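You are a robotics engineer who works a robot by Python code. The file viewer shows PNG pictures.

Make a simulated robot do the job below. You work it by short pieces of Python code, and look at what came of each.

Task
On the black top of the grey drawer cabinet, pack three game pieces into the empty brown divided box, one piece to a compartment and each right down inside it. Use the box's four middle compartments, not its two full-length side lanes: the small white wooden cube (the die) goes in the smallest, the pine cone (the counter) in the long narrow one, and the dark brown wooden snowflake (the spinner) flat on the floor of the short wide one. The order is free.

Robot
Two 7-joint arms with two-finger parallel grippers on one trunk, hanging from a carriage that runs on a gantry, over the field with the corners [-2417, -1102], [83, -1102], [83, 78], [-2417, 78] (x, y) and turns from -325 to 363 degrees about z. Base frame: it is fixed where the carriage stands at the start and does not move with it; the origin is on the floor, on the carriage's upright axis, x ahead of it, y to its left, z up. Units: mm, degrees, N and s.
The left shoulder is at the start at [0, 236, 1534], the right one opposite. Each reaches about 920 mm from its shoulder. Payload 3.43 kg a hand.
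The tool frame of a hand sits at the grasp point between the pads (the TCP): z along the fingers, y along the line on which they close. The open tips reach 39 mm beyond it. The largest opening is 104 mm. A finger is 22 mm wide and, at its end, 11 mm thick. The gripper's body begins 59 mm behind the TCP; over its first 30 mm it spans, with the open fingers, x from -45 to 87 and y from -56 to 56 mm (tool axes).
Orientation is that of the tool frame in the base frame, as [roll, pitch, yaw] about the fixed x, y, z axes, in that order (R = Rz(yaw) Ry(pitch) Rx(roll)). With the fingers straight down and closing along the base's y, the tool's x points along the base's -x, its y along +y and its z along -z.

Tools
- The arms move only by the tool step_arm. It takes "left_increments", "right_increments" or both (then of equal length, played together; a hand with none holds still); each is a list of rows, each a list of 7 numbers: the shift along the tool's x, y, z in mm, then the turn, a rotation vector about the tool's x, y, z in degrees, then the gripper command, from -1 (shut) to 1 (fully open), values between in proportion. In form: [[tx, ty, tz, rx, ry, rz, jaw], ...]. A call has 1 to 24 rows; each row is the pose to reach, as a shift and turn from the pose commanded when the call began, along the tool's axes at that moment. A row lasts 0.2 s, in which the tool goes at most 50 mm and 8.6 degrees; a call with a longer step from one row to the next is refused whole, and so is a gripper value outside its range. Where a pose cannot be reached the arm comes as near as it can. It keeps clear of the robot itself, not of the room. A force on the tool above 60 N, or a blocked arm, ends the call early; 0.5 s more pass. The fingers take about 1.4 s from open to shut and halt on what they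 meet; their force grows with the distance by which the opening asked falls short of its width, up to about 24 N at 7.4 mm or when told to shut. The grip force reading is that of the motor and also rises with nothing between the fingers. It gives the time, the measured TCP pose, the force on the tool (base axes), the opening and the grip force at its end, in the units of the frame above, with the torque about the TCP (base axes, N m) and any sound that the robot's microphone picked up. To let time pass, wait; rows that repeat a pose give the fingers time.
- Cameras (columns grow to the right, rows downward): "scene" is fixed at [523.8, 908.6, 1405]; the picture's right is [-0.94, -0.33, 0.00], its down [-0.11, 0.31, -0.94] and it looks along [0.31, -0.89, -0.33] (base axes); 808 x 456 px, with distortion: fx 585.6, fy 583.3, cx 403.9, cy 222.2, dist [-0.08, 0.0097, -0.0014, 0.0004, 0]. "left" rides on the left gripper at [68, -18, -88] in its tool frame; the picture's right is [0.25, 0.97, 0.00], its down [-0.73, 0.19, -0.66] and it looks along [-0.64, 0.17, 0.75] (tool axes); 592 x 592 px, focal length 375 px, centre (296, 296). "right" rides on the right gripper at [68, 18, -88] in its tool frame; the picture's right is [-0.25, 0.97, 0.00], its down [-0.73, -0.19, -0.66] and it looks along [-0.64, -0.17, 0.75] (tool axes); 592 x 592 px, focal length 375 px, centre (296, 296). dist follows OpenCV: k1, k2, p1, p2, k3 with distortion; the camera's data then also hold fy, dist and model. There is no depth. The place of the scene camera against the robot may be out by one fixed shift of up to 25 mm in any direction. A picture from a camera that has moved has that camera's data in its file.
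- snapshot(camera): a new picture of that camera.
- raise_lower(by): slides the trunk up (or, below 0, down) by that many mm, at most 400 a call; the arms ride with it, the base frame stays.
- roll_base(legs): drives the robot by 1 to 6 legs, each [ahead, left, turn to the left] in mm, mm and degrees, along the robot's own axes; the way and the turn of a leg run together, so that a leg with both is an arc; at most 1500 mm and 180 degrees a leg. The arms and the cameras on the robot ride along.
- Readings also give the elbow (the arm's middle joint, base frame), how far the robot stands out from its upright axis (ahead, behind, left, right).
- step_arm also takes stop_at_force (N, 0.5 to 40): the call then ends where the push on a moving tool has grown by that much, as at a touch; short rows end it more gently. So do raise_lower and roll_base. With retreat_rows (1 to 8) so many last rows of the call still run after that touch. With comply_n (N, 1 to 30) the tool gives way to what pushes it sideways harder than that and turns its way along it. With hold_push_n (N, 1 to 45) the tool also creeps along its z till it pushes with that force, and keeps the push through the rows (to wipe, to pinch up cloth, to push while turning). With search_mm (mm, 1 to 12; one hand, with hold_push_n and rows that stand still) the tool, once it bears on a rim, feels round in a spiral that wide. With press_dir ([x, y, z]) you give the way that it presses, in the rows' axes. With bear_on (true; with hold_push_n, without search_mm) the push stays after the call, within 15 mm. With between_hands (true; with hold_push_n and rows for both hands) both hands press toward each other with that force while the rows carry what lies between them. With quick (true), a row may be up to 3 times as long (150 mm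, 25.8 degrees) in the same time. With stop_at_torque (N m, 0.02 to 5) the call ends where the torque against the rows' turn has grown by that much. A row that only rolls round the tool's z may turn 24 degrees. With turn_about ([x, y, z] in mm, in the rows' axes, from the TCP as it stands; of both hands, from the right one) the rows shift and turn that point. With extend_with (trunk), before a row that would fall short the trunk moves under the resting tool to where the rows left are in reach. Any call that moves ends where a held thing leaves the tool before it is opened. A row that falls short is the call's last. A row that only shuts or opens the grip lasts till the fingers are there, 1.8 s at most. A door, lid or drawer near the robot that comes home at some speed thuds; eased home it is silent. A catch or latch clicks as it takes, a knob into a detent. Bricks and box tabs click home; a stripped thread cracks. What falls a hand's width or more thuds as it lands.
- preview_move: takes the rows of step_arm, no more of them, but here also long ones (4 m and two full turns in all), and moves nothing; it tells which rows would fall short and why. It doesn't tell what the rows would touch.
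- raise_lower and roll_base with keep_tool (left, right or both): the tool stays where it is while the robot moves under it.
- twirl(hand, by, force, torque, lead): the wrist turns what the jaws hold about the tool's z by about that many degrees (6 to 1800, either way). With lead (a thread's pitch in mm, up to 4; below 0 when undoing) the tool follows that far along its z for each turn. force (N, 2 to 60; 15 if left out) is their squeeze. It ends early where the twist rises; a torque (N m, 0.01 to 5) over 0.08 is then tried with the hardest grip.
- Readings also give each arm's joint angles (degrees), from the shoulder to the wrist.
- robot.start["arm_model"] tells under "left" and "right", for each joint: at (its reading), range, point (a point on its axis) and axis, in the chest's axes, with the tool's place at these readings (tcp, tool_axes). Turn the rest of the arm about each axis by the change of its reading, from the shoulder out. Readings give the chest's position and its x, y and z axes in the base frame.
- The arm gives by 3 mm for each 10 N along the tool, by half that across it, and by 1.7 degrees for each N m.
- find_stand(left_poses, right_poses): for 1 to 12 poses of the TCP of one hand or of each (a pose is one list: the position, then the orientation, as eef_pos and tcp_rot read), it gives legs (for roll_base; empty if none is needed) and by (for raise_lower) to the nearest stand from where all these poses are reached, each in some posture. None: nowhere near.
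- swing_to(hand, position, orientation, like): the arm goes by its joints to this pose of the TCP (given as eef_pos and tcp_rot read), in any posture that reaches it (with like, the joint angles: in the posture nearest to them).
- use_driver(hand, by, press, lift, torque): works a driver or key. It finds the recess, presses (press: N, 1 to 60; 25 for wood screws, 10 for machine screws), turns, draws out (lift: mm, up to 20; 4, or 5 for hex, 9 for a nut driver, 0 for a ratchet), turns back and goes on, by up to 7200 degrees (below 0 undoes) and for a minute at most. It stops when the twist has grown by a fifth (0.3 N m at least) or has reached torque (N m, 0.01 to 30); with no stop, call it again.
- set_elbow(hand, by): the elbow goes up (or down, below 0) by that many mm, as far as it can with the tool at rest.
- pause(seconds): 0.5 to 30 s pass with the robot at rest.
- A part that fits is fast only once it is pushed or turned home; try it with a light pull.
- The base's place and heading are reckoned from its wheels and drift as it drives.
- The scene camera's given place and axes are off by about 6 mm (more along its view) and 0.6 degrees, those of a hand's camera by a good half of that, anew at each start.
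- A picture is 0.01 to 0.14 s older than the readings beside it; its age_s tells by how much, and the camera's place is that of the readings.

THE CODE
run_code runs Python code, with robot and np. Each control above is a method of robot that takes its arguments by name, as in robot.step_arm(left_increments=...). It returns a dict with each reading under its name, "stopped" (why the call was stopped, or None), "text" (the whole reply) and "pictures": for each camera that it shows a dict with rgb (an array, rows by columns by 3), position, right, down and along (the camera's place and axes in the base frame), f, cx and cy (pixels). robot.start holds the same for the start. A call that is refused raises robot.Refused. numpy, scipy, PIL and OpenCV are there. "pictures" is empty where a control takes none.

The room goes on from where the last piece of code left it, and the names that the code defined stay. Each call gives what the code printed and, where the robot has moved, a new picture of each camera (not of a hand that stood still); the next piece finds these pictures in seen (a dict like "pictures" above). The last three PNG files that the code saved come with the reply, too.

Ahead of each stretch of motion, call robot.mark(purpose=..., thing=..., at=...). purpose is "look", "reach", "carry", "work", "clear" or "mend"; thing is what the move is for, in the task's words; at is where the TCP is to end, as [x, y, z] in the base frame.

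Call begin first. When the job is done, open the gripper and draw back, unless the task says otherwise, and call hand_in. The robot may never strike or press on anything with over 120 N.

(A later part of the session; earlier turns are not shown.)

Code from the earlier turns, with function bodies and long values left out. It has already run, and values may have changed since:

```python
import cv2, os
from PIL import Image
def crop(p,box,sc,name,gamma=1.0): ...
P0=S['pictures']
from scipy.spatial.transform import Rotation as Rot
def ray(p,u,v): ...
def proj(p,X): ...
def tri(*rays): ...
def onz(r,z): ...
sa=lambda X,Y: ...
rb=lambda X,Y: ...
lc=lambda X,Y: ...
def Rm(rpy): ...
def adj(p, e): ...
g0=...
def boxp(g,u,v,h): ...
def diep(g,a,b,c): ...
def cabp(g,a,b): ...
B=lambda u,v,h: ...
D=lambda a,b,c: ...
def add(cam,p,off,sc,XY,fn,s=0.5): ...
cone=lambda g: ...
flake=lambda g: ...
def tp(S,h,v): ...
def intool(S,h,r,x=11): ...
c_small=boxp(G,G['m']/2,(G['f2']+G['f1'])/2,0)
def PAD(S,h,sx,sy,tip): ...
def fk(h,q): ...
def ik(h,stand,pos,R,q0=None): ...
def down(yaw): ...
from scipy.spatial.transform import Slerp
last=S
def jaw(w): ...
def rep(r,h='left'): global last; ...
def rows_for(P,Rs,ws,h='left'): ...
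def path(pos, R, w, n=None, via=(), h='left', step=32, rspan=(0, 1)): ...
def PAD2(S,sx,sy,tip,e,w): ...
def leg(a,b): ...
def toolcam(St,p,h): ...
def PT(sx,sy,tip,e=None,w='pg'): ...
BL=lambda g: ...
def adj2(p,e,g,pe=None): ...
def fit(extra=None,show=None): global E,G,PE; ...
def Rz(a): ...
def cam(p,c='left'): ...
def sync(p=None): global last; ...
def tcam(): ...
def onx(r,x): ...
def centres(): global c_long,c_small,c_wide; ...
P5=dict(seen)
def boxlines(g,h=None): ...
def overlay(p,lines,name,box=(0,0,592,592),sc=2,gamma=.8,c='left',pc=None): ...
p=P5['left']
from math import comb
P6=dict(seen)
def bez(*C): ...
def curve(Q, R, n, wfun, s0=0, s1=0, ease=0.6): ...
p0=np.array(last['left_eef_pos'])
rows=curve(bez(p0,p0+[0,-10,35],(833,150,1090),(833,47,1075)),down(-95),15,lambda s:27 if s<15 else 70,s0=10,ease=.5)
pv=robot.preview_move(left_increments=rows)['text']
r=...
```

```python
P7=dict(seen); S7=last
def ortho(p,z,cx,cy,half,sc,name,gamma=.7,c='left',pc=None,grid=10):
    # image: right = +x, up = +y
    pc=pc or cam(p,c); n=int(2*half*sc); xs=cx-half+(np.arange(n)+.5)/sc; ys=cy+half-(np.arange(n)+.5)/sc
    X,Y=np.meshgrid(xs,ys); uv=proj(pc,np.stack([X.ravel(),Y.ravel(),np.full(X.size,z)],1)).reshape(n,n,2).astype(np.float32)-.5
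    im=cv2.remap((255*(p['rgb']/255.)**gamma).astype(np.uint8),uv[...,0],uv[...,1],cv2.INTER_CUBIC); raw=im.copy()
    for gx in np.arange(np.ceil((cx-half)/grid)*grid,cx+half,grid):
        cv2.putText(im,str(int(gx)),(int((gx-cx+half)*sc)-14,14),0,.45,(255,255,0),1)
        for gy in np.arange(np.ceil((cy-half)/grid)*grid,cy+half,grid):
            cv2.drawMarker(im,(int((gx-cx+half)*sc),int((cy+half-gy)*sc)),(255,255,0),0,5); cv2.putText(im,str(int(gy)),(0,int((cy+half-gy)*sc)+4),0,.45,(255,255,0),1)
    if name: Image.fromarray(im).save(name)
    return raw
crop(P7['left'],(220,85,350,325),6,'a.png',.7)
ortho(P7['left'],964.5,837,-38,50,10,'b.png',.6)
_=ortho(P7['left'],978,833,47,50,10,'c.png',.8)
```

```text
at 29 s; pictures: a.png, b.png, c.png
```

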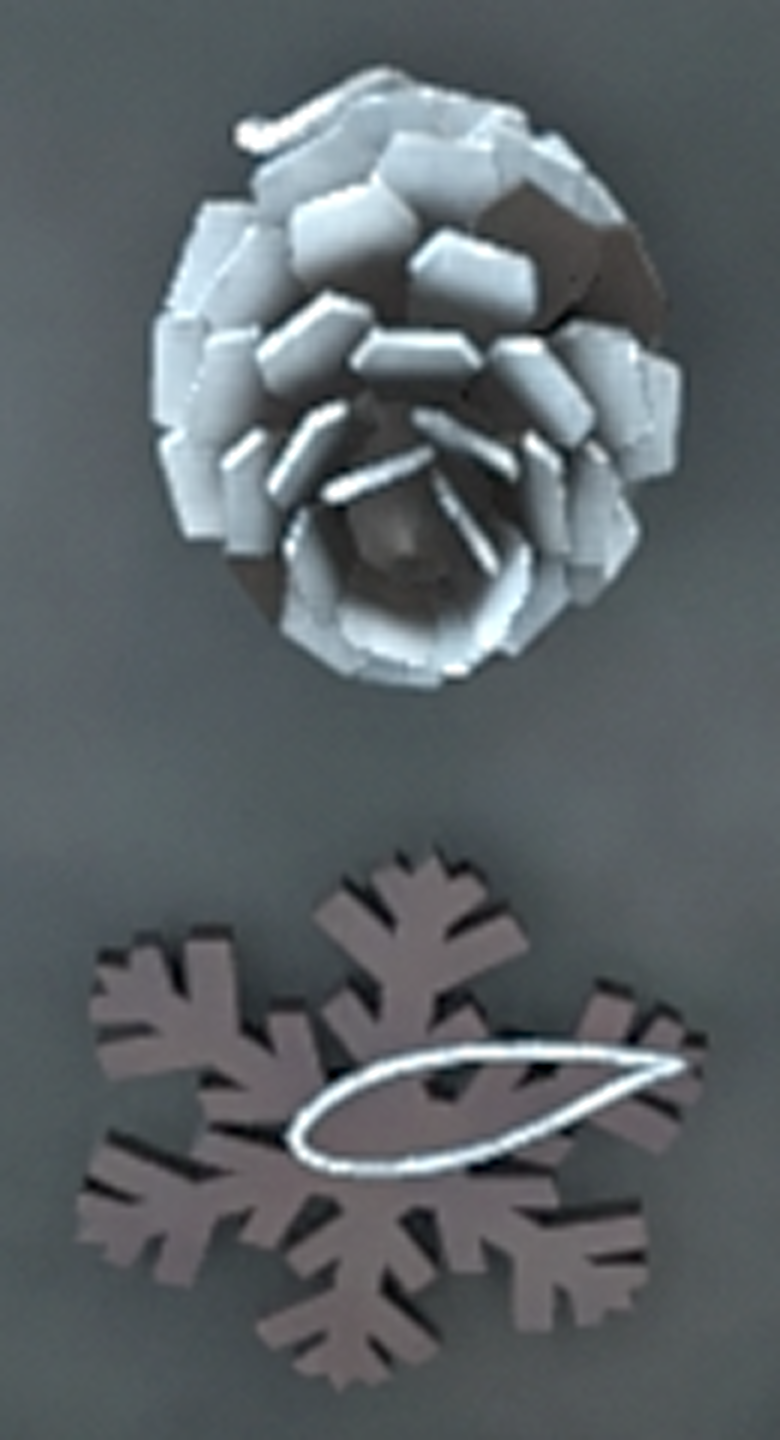

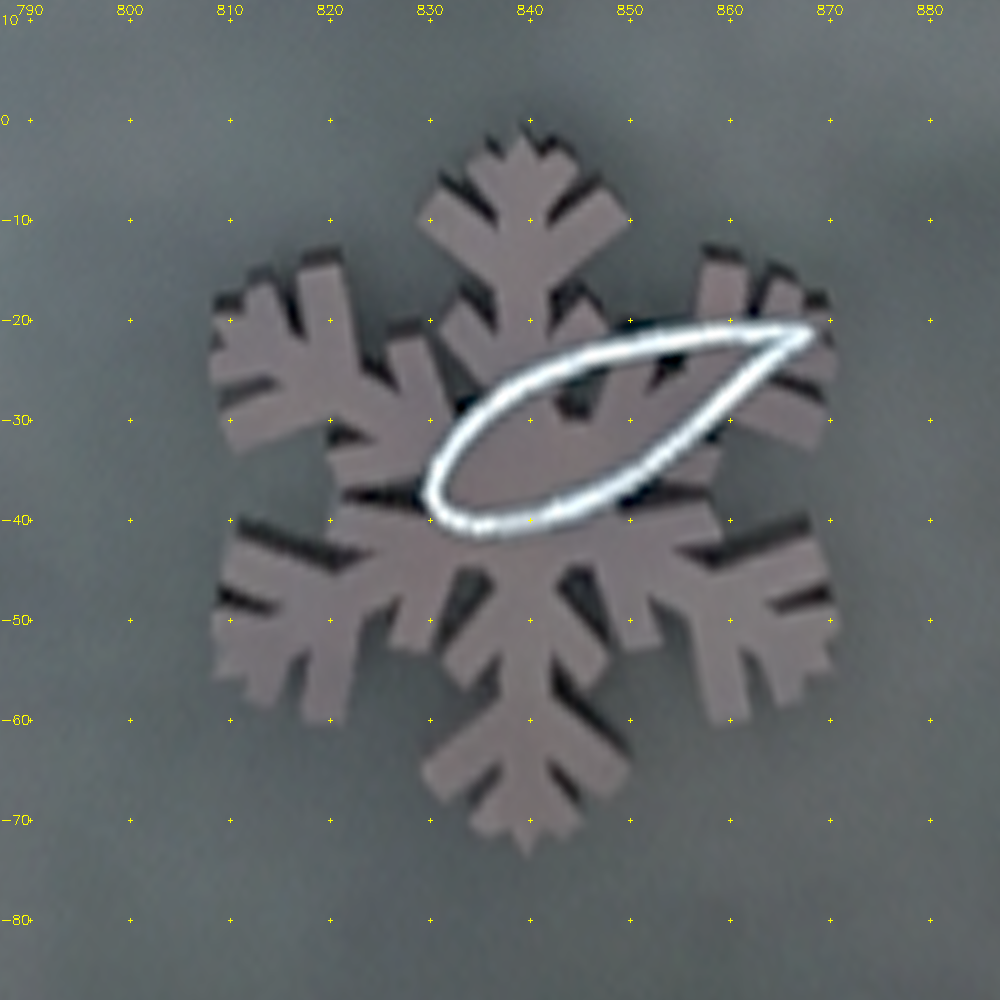

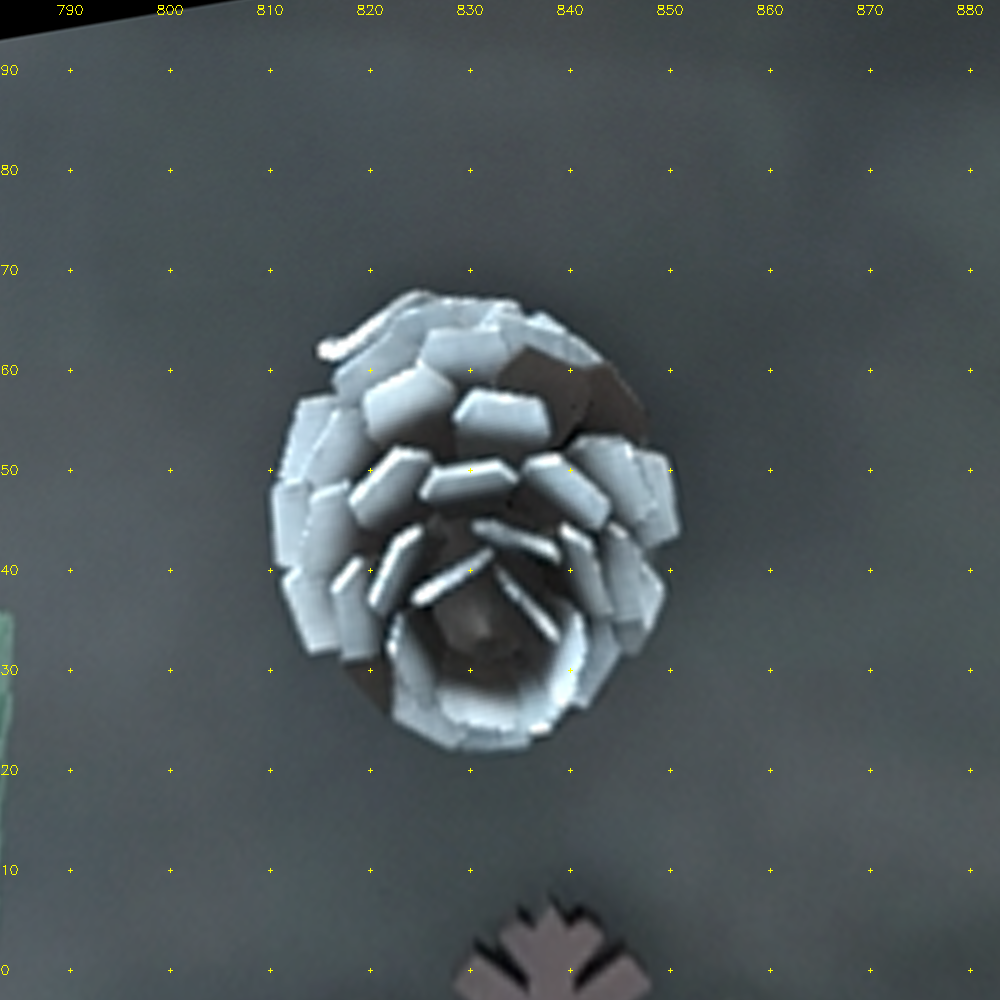

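```python
robot.mark(purpose='reach',thing='pine cone (the counter)',at=[830.6,46.5,996])
r=rep(robot.step_arm(left_increments=path([830.6,46.5,996],down(-95),58,n=6)))
```

```text
t 30.8 stopped None | pos [832.5, 45.8, 995.8] rot [-179.8, 0.1, 85.3] F [0.2, -0.2, 0.2] w 57.6 g 0.1 
  q [45.9, 9.5, 53.5, 36.9, 136.6, 124.6, 56.0] base [79.2, 66.9, -60.2] chest [79.7, 67.7, 1383.4] []
at 31 s; pictures: scene, left
```

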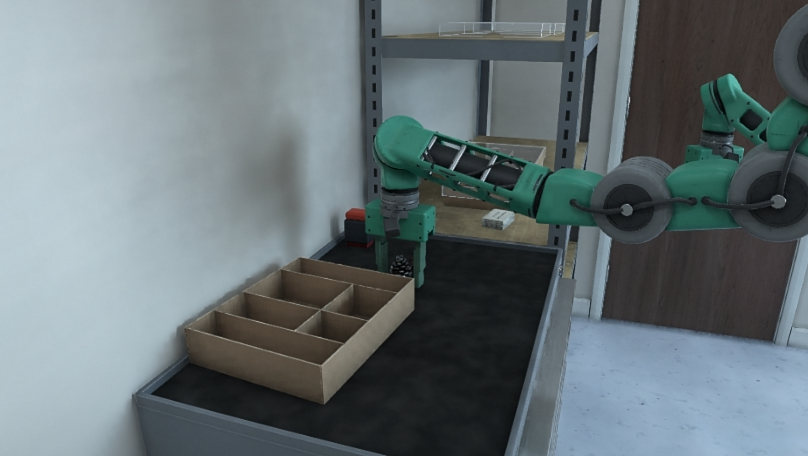

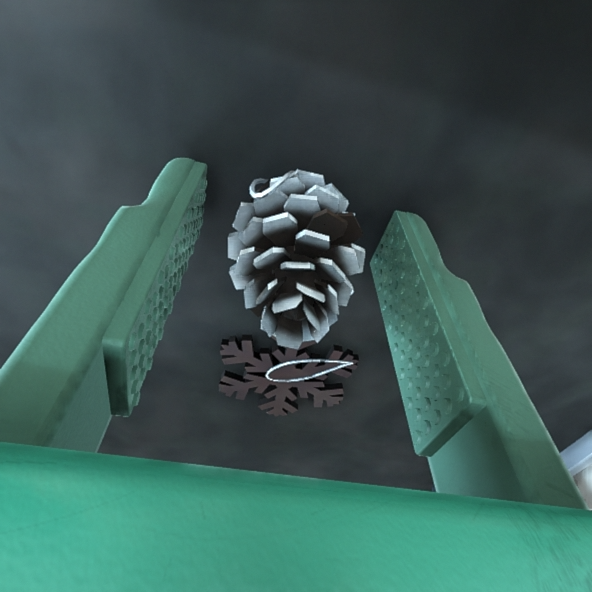

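```python
P8=dict(seen); S8=last
a,b=cam(P7['left']),cam(P8['left'])
X1=tri(ray(a,246,146),ray(b,228,245)); X2=tri(ray(a,333.5,154),ray(b,365,259)); print(X1,X2,(X1[0]+X2[0])/2)
print('top',tri(ray(a,288,182),ray(b,293,328)))
sync(P8['left'])
crop(P8['left'],(200,150,390,430),5,'a.png',.7)
_=ortho(P8['left'],963.5,837,-38,50,10,'b.png',.6)
```

```text
(array([811.7,  48.7, 988.8]), [0.4, 0.4]) (array([848.3,  52.8, 991.9]), [0.1, 0.1]) [830.   50.7 990.3]
top (array([ 830.3,   47.7, 1015.2]), [0.0, 0.0])
now [830.9  46.7 996. ] [-179.8    0.1   85.3]
at 31 s; pictures: a.png, b.png
```

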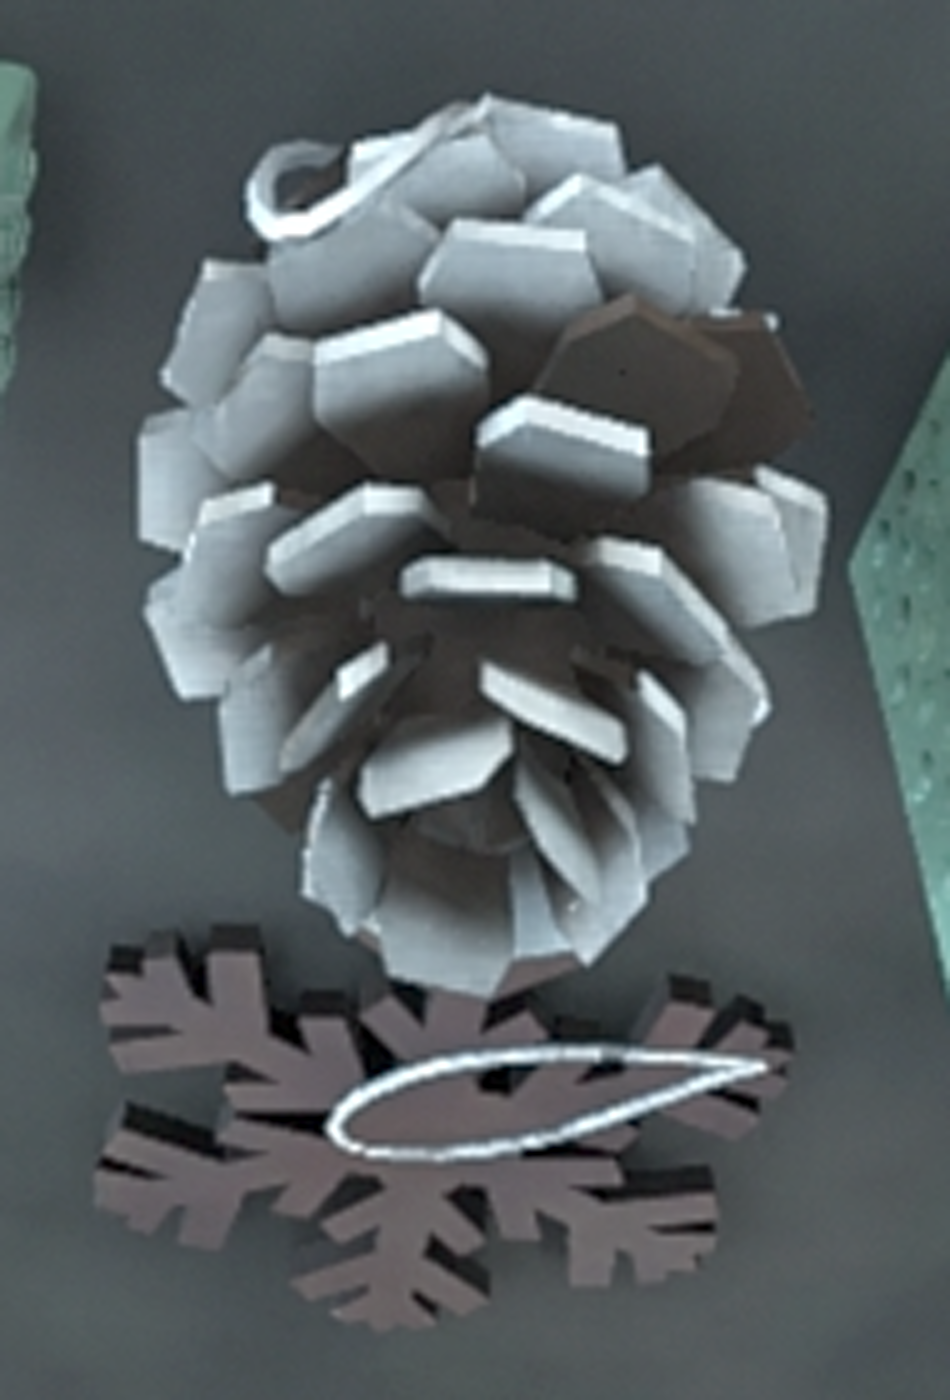

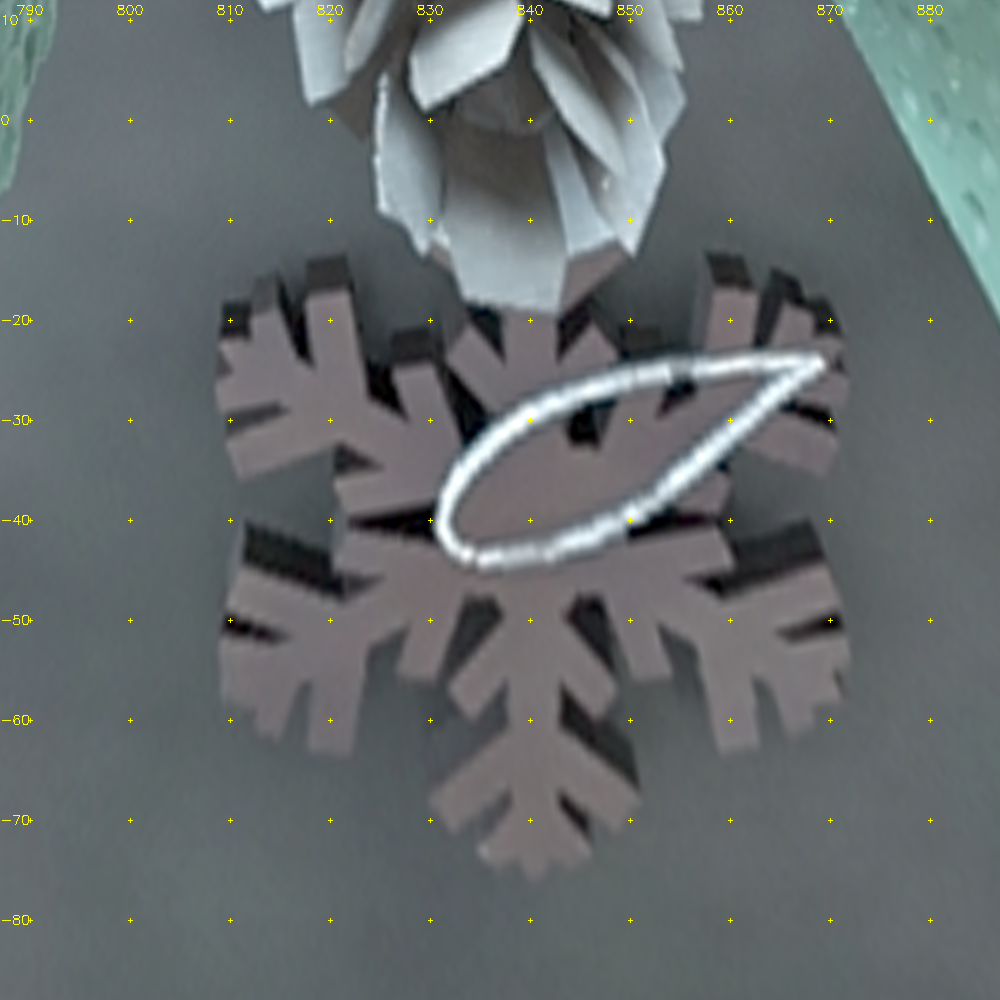

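```python
c7=lambda X,Y:(220+X/6,85+Y/6); c8=lambda X,Y:(200+X/5,150+Y/5)
sc_=cam(P0['scene'],'scene')
print('flake pts')
fl=[((186,941),(206,951)),((232,938),(262,950)),((108,1080),(122,1072)),((688,1157),(738,1139)),((190,1285),(218,1249)),((552,1330),(607,1285)),((516,1333),(570,1286)),((103,1147),(121,1130)),((642,1216),(712,1191)),((256,1328),(291,1284)),((439,1348),(490,1297))]
for A,Bp in fl: print(tri(ray(a,*c7(*A)),ray(b,*c8(*Bp))))
print('cone pts')
for A,Bp in [((328,498),(372,815)),((420,465),(492,783)),((350,640),(385,975)),((425,668),(490,996)),((465,672),(585,966)),((417,412),(483,668)),((512,472),(622,755)),((492,572),(590,895)),((530,182),(632,294)),((678,365),(827,497)),((157,318),(140,432))]:
    print(tri(ray(a,*c7(*A)),ray(b,*c8(*Bp))))
o,d=ray(sc_,380+345/16,240+235/16)
for y in (36,40,44): print(o+d*(y-o[1])/d[1])
```

```text
flake pts
(array([817.2, -13.3, 967.3]), [0.3, 0.3])
(array([821.7, -11.9, 967.7]), [0.5, 0.5])
(array([810.9, -31.8, 966.6]), [0.3, 0.3])
(array([870. , -32.7, 965.2]), [1.2, 1.2])
(array([821.6, -57.6, 967.1]), [0.3, 0.3])
(array([861.7, -58.1, 966.3]), [0.0, 0.0])
(array([858. , -59.5, 966. ]), [0.1, 0.1])
(array([811. , -40.6, 966.5]), [0.5, 0.5])
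(array([868. , -40. , 966.4]), [0.0, 0.0])
(array([829.4, -62.9, 966.9]), [0.3, 0.3])
(array([850.1, -63.4, 965.8]), [0.3, 0.3])
cone pts
(array([ 825.1,   53. , 1016.8]), [0.5, 0.5])
(array([ 829.9,   56. , 1017.2]), [0.1, 0.1])
(array([ 827.2,   44.5, 1017.8]), [0.1, 0.1])
(array([ 832.2,   43. , 1017.1]), [0.0, 0.0])
(array([ 835.9,   41.9, 1013.9]), [1.0, 1.0])
(array([ 829.4,   56.9, 1010.9]), [0.1, 0.1])
(array([ 835.7,   55.1, 1013.3]), [0.1, 0.1])
(array([ 835.3,   50. , 1016.8]), [0.0, 0.0])
(array([834.7,  66.7, 994.5]), [0.2, 0.2])
(array([847.2,  56.4, 993. ]), [0.1, 0.1])
(array([811.8,  52.7, 990.7]), [0.4, 0.4])
[ 834.1   36.  1012.8]
[ 832.7   40.  1014.6]
[ 831.2   44.  1016.3]
at 31 s; pictures: none, as the robot has not moved
```

```python
g0.update(th=3.4)
def freept(name,X,z=None):
    g0[name+'x'],g0[name+'y']=X[0],X[1]
    if z is None: g0[name+'z']=X[2]; return lambda g: np.array([g[name+'x'],g[name+'y'],g[name+'z']])
    return lambda g,k=1: np.array([g[name+'x'],g[name+'y'],g['zt']+k*g['th']])
FP=[]
for i,(A,Bp) in enumerate([fl[k] for k in (0,4,5,7,8,9)]):
    fn=freept('F%d'%i,tri(ray(a,*c7(*A)),ray(b,*c8(*Bp)))[0],1); FP.append(fn)
    add('left',P7['left'],(220,85),6,A,fn); add('left',P8['left'],(200,150),5,Bp,fn)
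for i,Bp in [(0,(212,926)),(3,(127,1102)),(4,(710,1166))]: add('left',P8['left'],(200,150),5,Bp,(lambda g,f=FP[i]:f(g,0)))
for i,(A,Bp) in enumerate([((425,668),(490,996)),((417,412),(483,668)),((530,182),(632,294)),((678,365),(827,497)),((420,465),(492,783))]):
    fn=freept('C%d'%i,tri(ray(a,*c7(*A)),ray(b,*c8(*Bp)))[0])
    add('left',P7['left'],(220,85),6,A,fn,.7); add('left',P8['left'],(200,150),5,Bp,fn,.7)
s=fit(); centres()
overlay(P6['left'],boxlines(G),'a.png',(0,0,592,520),2.2)
```

```text
{'bx': (780.7, 0.8), 'by': (129.7, 0.6), 'byaw': (-5.2, 0.1), 'zt': (959.8, 1.1), 'H': (55.2, 0.2), 'L': (273.6, 0.7), 'W': (214.8, 0.7), 'f3': (56.5, 0.2), 'f2': (150.6, 0.4), 'f1': (216.9, 0.5), 'm': (77.2, 0.3), 'dx': (641.2, 0.6), 'dy': (166.7, 0.5), 'dyaw': (-7.9, 0.3), 'ds': (19.0, 0.1), 'cx': (833.3, 2.0), 'cy': (47.4, 1.7), 'cz': (1012.6, 2.0), 'sx': (837.0, 2.6), 'sy': (-38.1, 1.6), 'kx0': (573.4, 1.9), 'ky0': (-199.4, 2.5), 'kyaw': (0.1, 0.3), 'kW': (458.4, 3.4), 'kL': (675.4, 3.3), 'kz': (967.6, 2.3), 'pw': (10.5, 0.1), 'pz': (-30.3, 0.7), 'pg': (52.6, 0.4), 'pt': (38.8, 0.6), 'fl': (3.5, 0.5), 'ext60': (-8.0, 0.1), 'pg60': (30.6, 0.2), 'ox': (-0.1, 0.9), 'oy': (-0.2, 1.5), 'oyaw': (0.0, 0.1), 'th': (3.1, 0.2), 'F0x': (817.1, 0.6), 'F0y': (-17.4, 1.1), 'F1x': (821.6, 0.7), 'F1y': (-62.9, 1.4), 'F2x': (862.6, 0.7), 'F2y': (-62.3, 1.4), 'F3x': (810.9, 0.7), 'F3y': (-44.5, 1.3), 'F4x': (869.2, 0.7), 'F4y': (-44.0, 1.3), 'F5x': (829.7, 0.7), 'F5y': (-68.1, 1.4), 'C0x': (832.5, 0.5), 'C0y': (40.9, 1.1), 'C0z': (1014.5, 1.3), 'C1x': (829.7, 0.5), 'C1y': (54.7, 1.1), 'C1z': (1007.4, 1.5), 'C2x': (835.4, 0.6), 'C2y': (64.3, 1.1), 'C2z': (988.7, 2.2), 'C3x': (848.3, 0.7), 'C3y': (54.2, 1.1), 'C3z': (988.4, 1.8), 'C4x': (830.2, 0.5), 'C4y': (54.0, 1.0), 'C4z': (1014.2, 1.4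)}
{'scene': [2.5, 8.66, -24.99, 0.01, -0.09, 0.14], 'left': [0.74, -1.03, 14.9, -0.42, -0.39, -0.04], 'right': [-0.19, 1.59, 6.45, -0.05, 0.22, 0.01]}
[[0.09, -0.07, -0.6, -0.04, 0.1, 0.03], [-0.0, 0.31, -0.09, 0.12, 0.11, 0.15], [-0.08, -0.27, 0.1, -0.05, 0.02, -0.15], [-0.86, -0.39, -0.03, -0.0, -0.04, -0.08], [0.64, 0.64, 0.51, -0.03, -0.19, 0.05], [0.67, -0.29, 0.23, 0.11, 0.15, 0.06], [0.09, -0.47, 0.05, -0.11, -0.04, 0.05], [-0.09, 0.47, -0.09, 0.07, 0.03, -0.05]]
rms 0.7316835025933137
[835.6 309.2 959.8] [942.6 299.6 959.8] [828.4 229.3 959.8]
at 31 s; pictures: a.png
```

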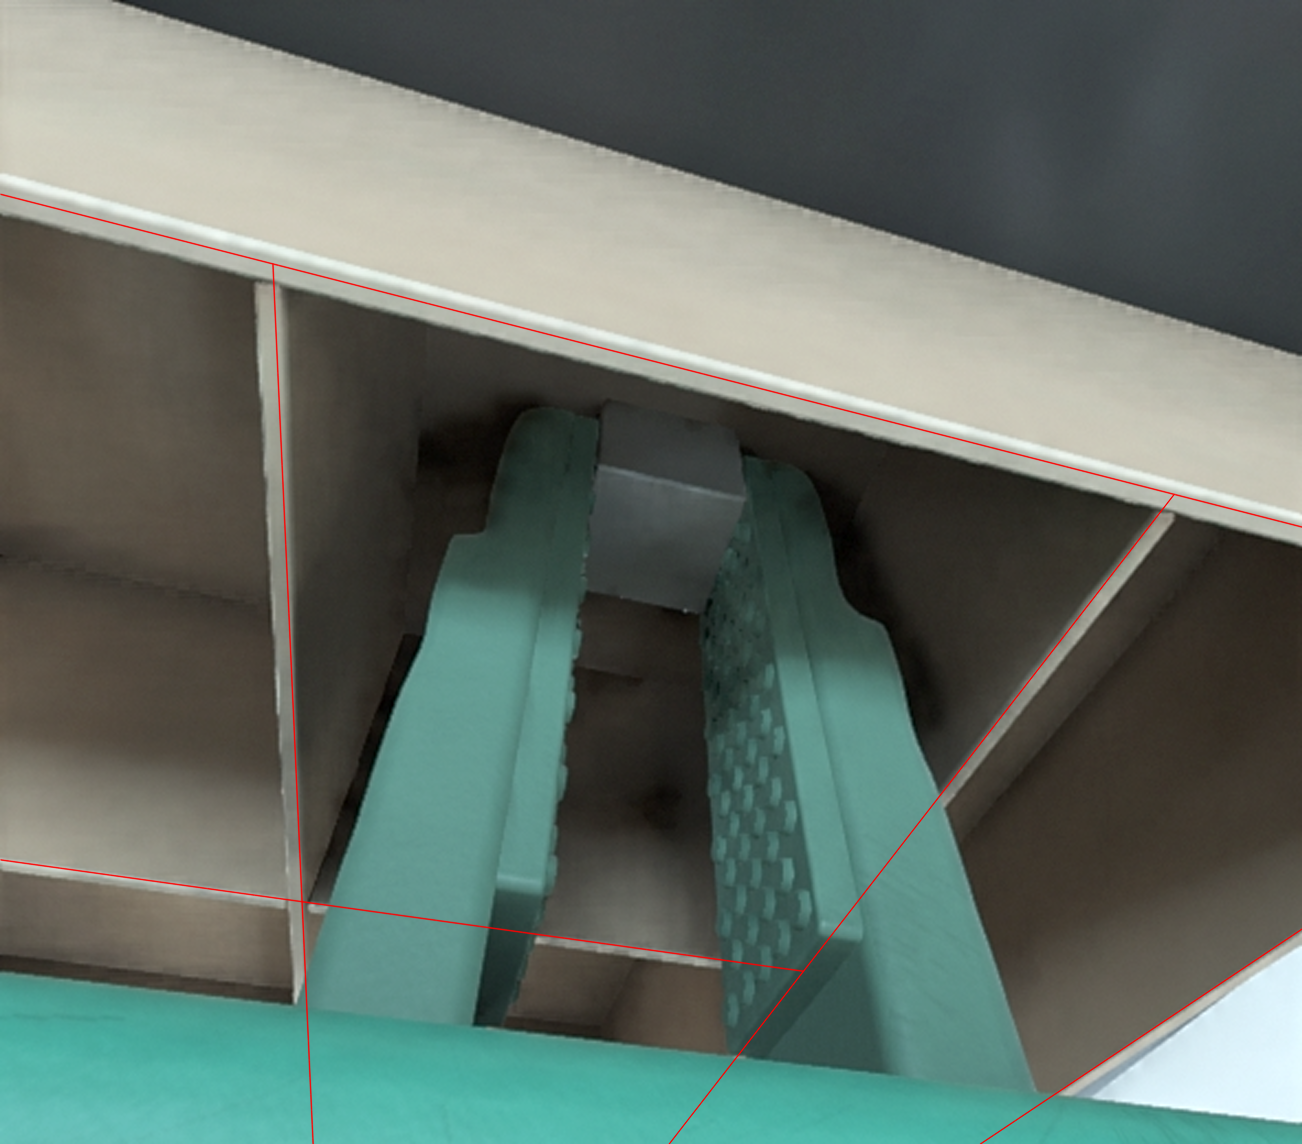

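```python
robot.mark(purpose='reach',thing='pine cone (the counter)',at=[830.5,47.5,996])
r=rep(robot.step_arm(left_increments=[[1,-.5,0,0,0,0,jaw(44)],[1,-.5,0,0,0,0,jaw(31)]]))
```

```text
t 32.5 stopped None | pos [830.9, 47.1, 996.4] rot [-179.8, 0.1, 85.3] F [0.5, 0.3, 0.4] w 35.5 g 11.9 
  q [45.9, 9.2, 53.8, 37.0, 136.5, 124.7, 55.8] base [79.2, 66.9, -60.2] chest [79.6, 67.7, 1383.3] []
at 33 s; pictures: scene, left
```

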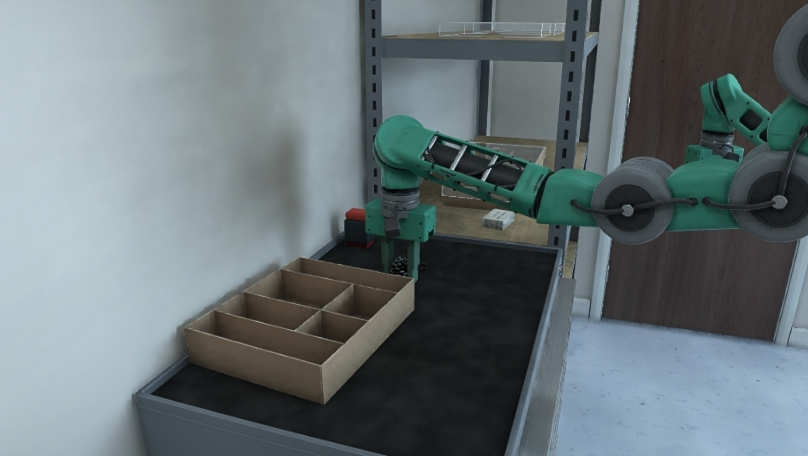

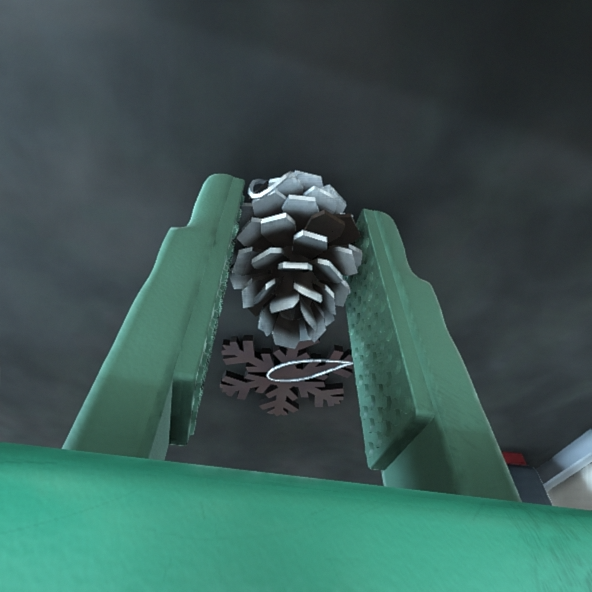

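```python
P9=dict(seen)
p0=np.array(last['left_eef_pos']); tl=boxp(G,133,(G['f2']+G['f1'])/2,0); print(tl)
Q=bez(p0,p0+[0,0,105],(850,100,1100),(tl[0],tl[1],1076))
print([ (round(q[1]),round(q[2]-37)) for q in Q[::8]])
rows=curve(Q,down(-90+G['byaw']),15,lambda s:31)
pv=robot.preview_move(left_increments=rows+rows_for([np.array([tl[0],tl[1],997])],[down(-90+G['byaw'])],[31]))['text']; print(pv)
if pv.startswith('every'):
    robot.mark(purpose='carry',thing='pine cone (the counter)',at=[float(tl[0]),float(tl[1]),999])
    r=rep(robot.step_arm(left_increments=rows))
    P10=dict(robot.snapshot(camera='left')['pictures']); overlay(P10['left'],boxlines(G),'a.png',(0,0,592,520),2.2)
```

```text
[929.6 300.7 959.8]
[(47, 959), (48, 983), (52, 1002), (58, 1018), (67, 1031), (79, 1040), (95, 1047), (115, 1051), (139, 1052), (168, 1052), (201, 1050), (239, 1046), (283, 1041)]
max step 28.8 0.0
every row is in reach
t 36.0 stopped None | pos [931.5, 303.5, 1075.8] rot [179.9, 0.1, 84.7] F [-0.2, 0.8, 0.8] w 35.5 g 11.4 
  q [70.3, 44.3, 36.0, 17.5, 138.6, 121.0, 33.0] base [79.2, 66.9, -60.2] chest [80.4, 69.3, 1381.4] []
at 36 s; pictures: scene, left, a.png
```

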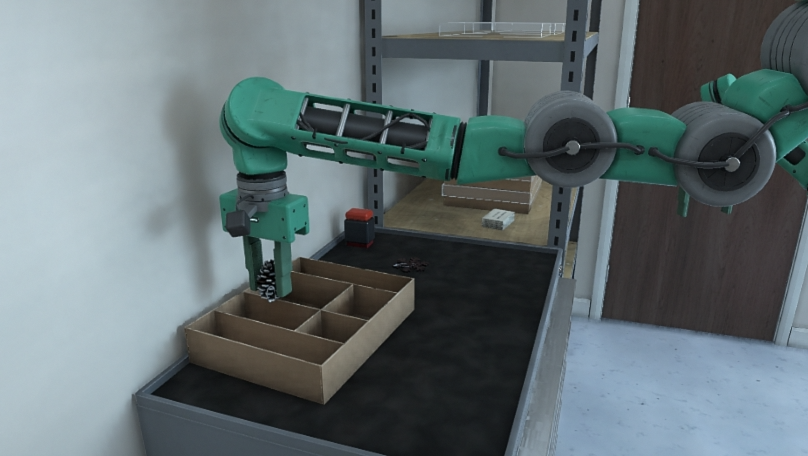

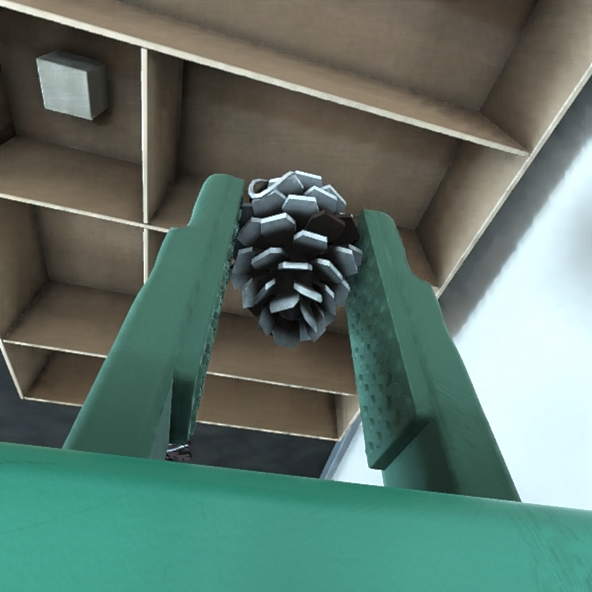

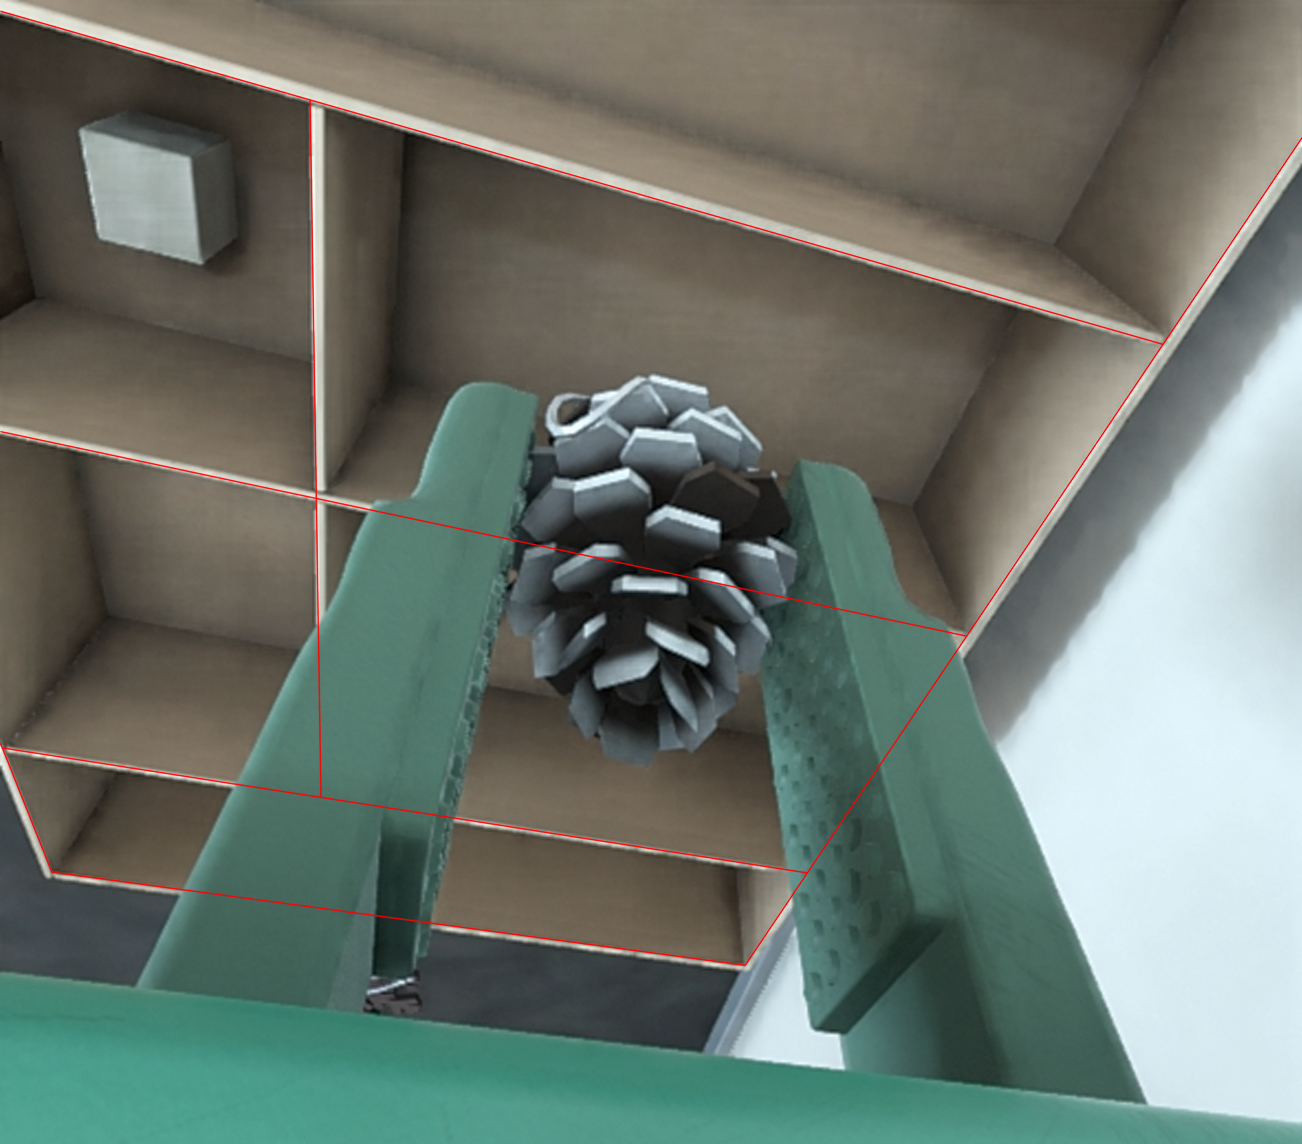

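```python
def avg():
    global last
    a_=np.array(last['left_eef_pos']); sync(); last['left_eef_pos']=((a_+np.array(last['left_eef_pos']))/2).tolist(); return np.array(last['left_eef_pos'])
P10['scene']=seen['scene']; print(avg())
robot.mark(purpose='carry',thing='pine cone (the counter)',at=[float(tl[0]),float(tl[1]),999])
r=rep(robot.step_arm(left_increments=path([tl[0]+1,tl[1],1007],down(-90+G['byaw']),31,n=5)))
if r['stopped'] is None:
    r=rep(robot.step_arm(left_increments=[[0,0,z,0,0,0,jaw(31)] for z in (2.5,4.5,6,7.5,9,10.5,12)],stop_at_force=2.5))
```

```text
now [ 931.4  304.8 1076.2] [179.9   0.1  84.8]
[ 931.4  304.1 1076. ]
t 37.5 stopped None | pos [932.5, 299.7, 1007.8] rot [179.9, 0.0, 84.7] F [-0.6, 0.3, 0.4] w 35.5 g 11.2 
  q [70.1, 44.5, 27.1, 19.7, 143.9, 111.2, 38.6] base [79.2, 66.9, -60.2] chest [80.4, 69.3, 1381.4] []
t 39.2 stopped stopped in row 6 (left hand): the force on the tool changed by as much as was asked; the commanded pose now lies on the row's line, as far along as the tool got | pos [930.1, 299.2, 999.9] rot [179.9, 0.1, 84.7] F [0.6, -0.6, 1.0] w 35.5 g 11.3 
  q [70.1, 44.5, 26.1, 19.9, 144.5, 110.2, 39.1] base [79.2, 66.9, -60.2] chest [80.4, 69.3, 1381.4] []
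at 39 s; pictures: scene, left
```

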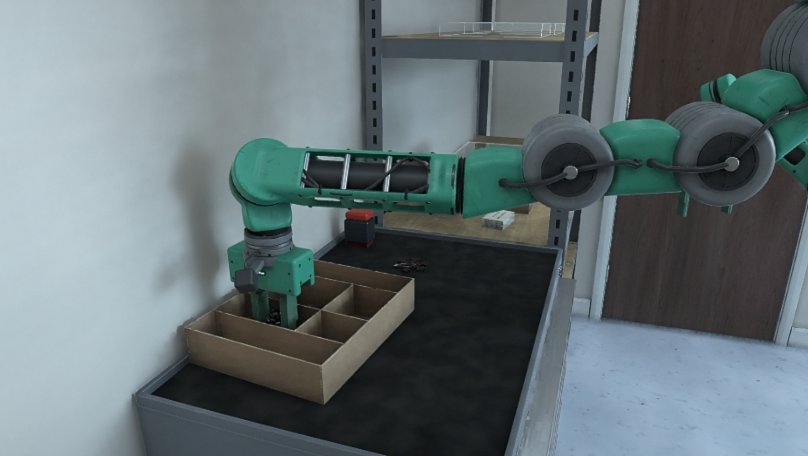

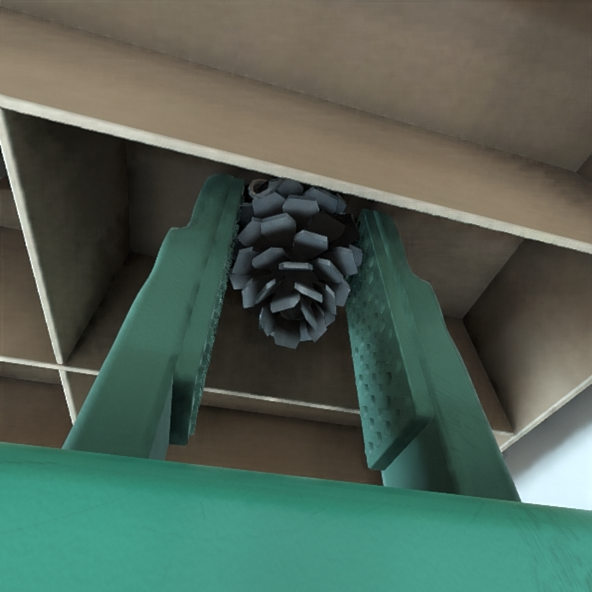

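```python
P11=dict(seen)
robot.mark(purpose='clear',thing='pine cone (the counter)',at=[931,300,1062])
r=rep(robot.step_arm(left_increments=[[0,0,0,0,0,0,jaw(50)]]+[[0,0,-z,0,0,0,jaw(50)] for z in (10,35,62)]))
P12=dict(robot.snapshot(camera='left')['pictures'])
p0=avg()
rows=curve(bez(p0,p0+[-5,-15,35],(850,20,1100),(840,-38.8,1030)),down(-29.5),16,lambda s:50 if s<15 else 70,s0=12,s1=5,ease=.6)
pv=robot.preview_move(left_increments=rows)['text']; print(pv)
if pv.startswith('every') and r['stopped'] is None:
    robot.mark(purpose='reach',thing='dark brown wooden snowflake (the spinner)',at=[840,-39,992])
    r=rep(robot.step_arm(left_increments=rows))
crop(P12['left'],(0,0,592,520),2,'a.png',.8)
```

```text
t 41.0 stopped None | pos [929.1, 298.2, 1062.2] rot [179.9, 0.0, 84.7] F [-0.6, -0.4, -0.2] w 50.5 g 0.1 
  q [70.1, 42.8, 34.6, 20.1, 138.9, 120.4, 33.6] base [79.2, 66.9, -60.2] chest [80.3, 69.3, 1381.4] []
now [ 928.8  300.7 1062.3] [179.9   0.1  84.7]
max step 29.7 5.6
every row is in reach
t 44.7 stopped None | pos [841.7, -38.6, 1028.7] rot [-180.0, -0.2, 150.5] F [-0.2, 0.7, -0.5] w 70.4 g 0.2 
  q [38.1, 24.9, 35.4, 43.7, 131.9, 131.6, 124.5] base [79.2, 66.9, -60.2] chest [81.2, 68.7, 1382.2] []
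at 45 s; pictures: scene, left, a.png
```

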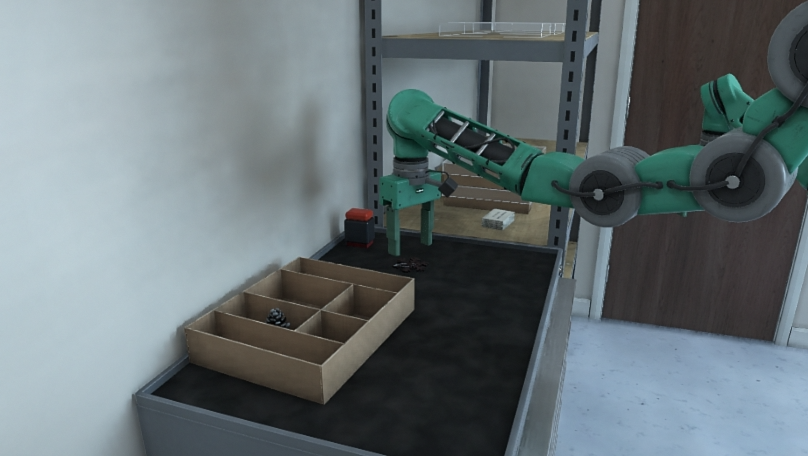

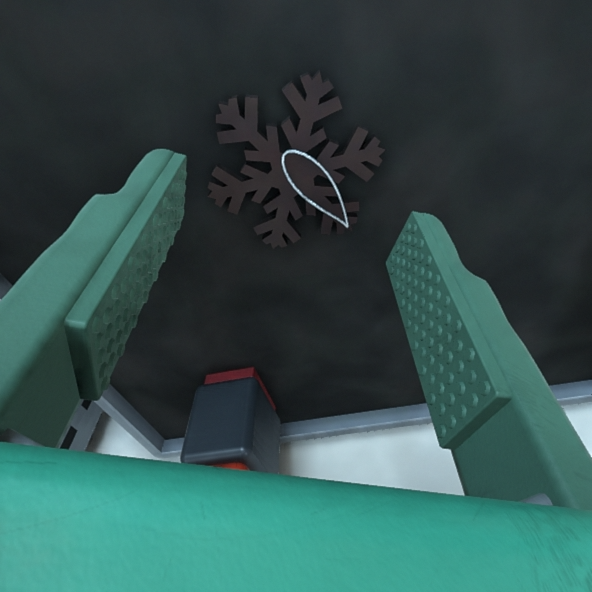

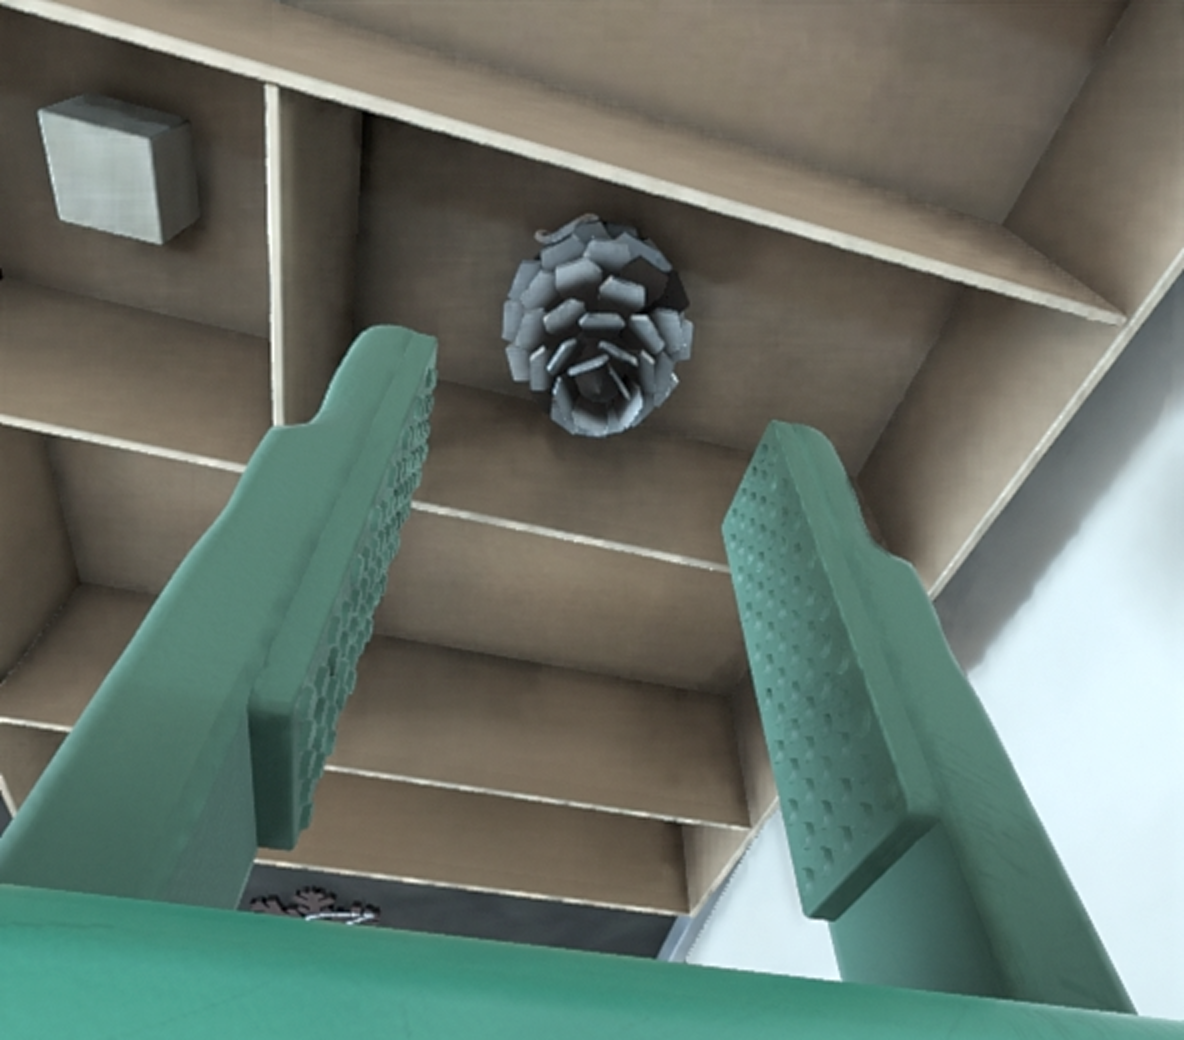

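```python
P13=dict(seen); print(avg())
zz=last['left_eef_pos'][2]-(G['zt']+G['th']); print(zz)
_=ortho(P13['left'],zz,0,0,50,10,'a.png',.55,pc=tcam())
_=ortho(P13['left'],G['zt']+G['th'],840,-40,50,10,'b.png',.55)
```

```text
now [ 840.4  -37.5 1028.3] [179.8  -0.3 150.6]
[ 841.   -38.  1028.5]
65.57079599610847
at 45 s; pictures: a.png, b.png
```

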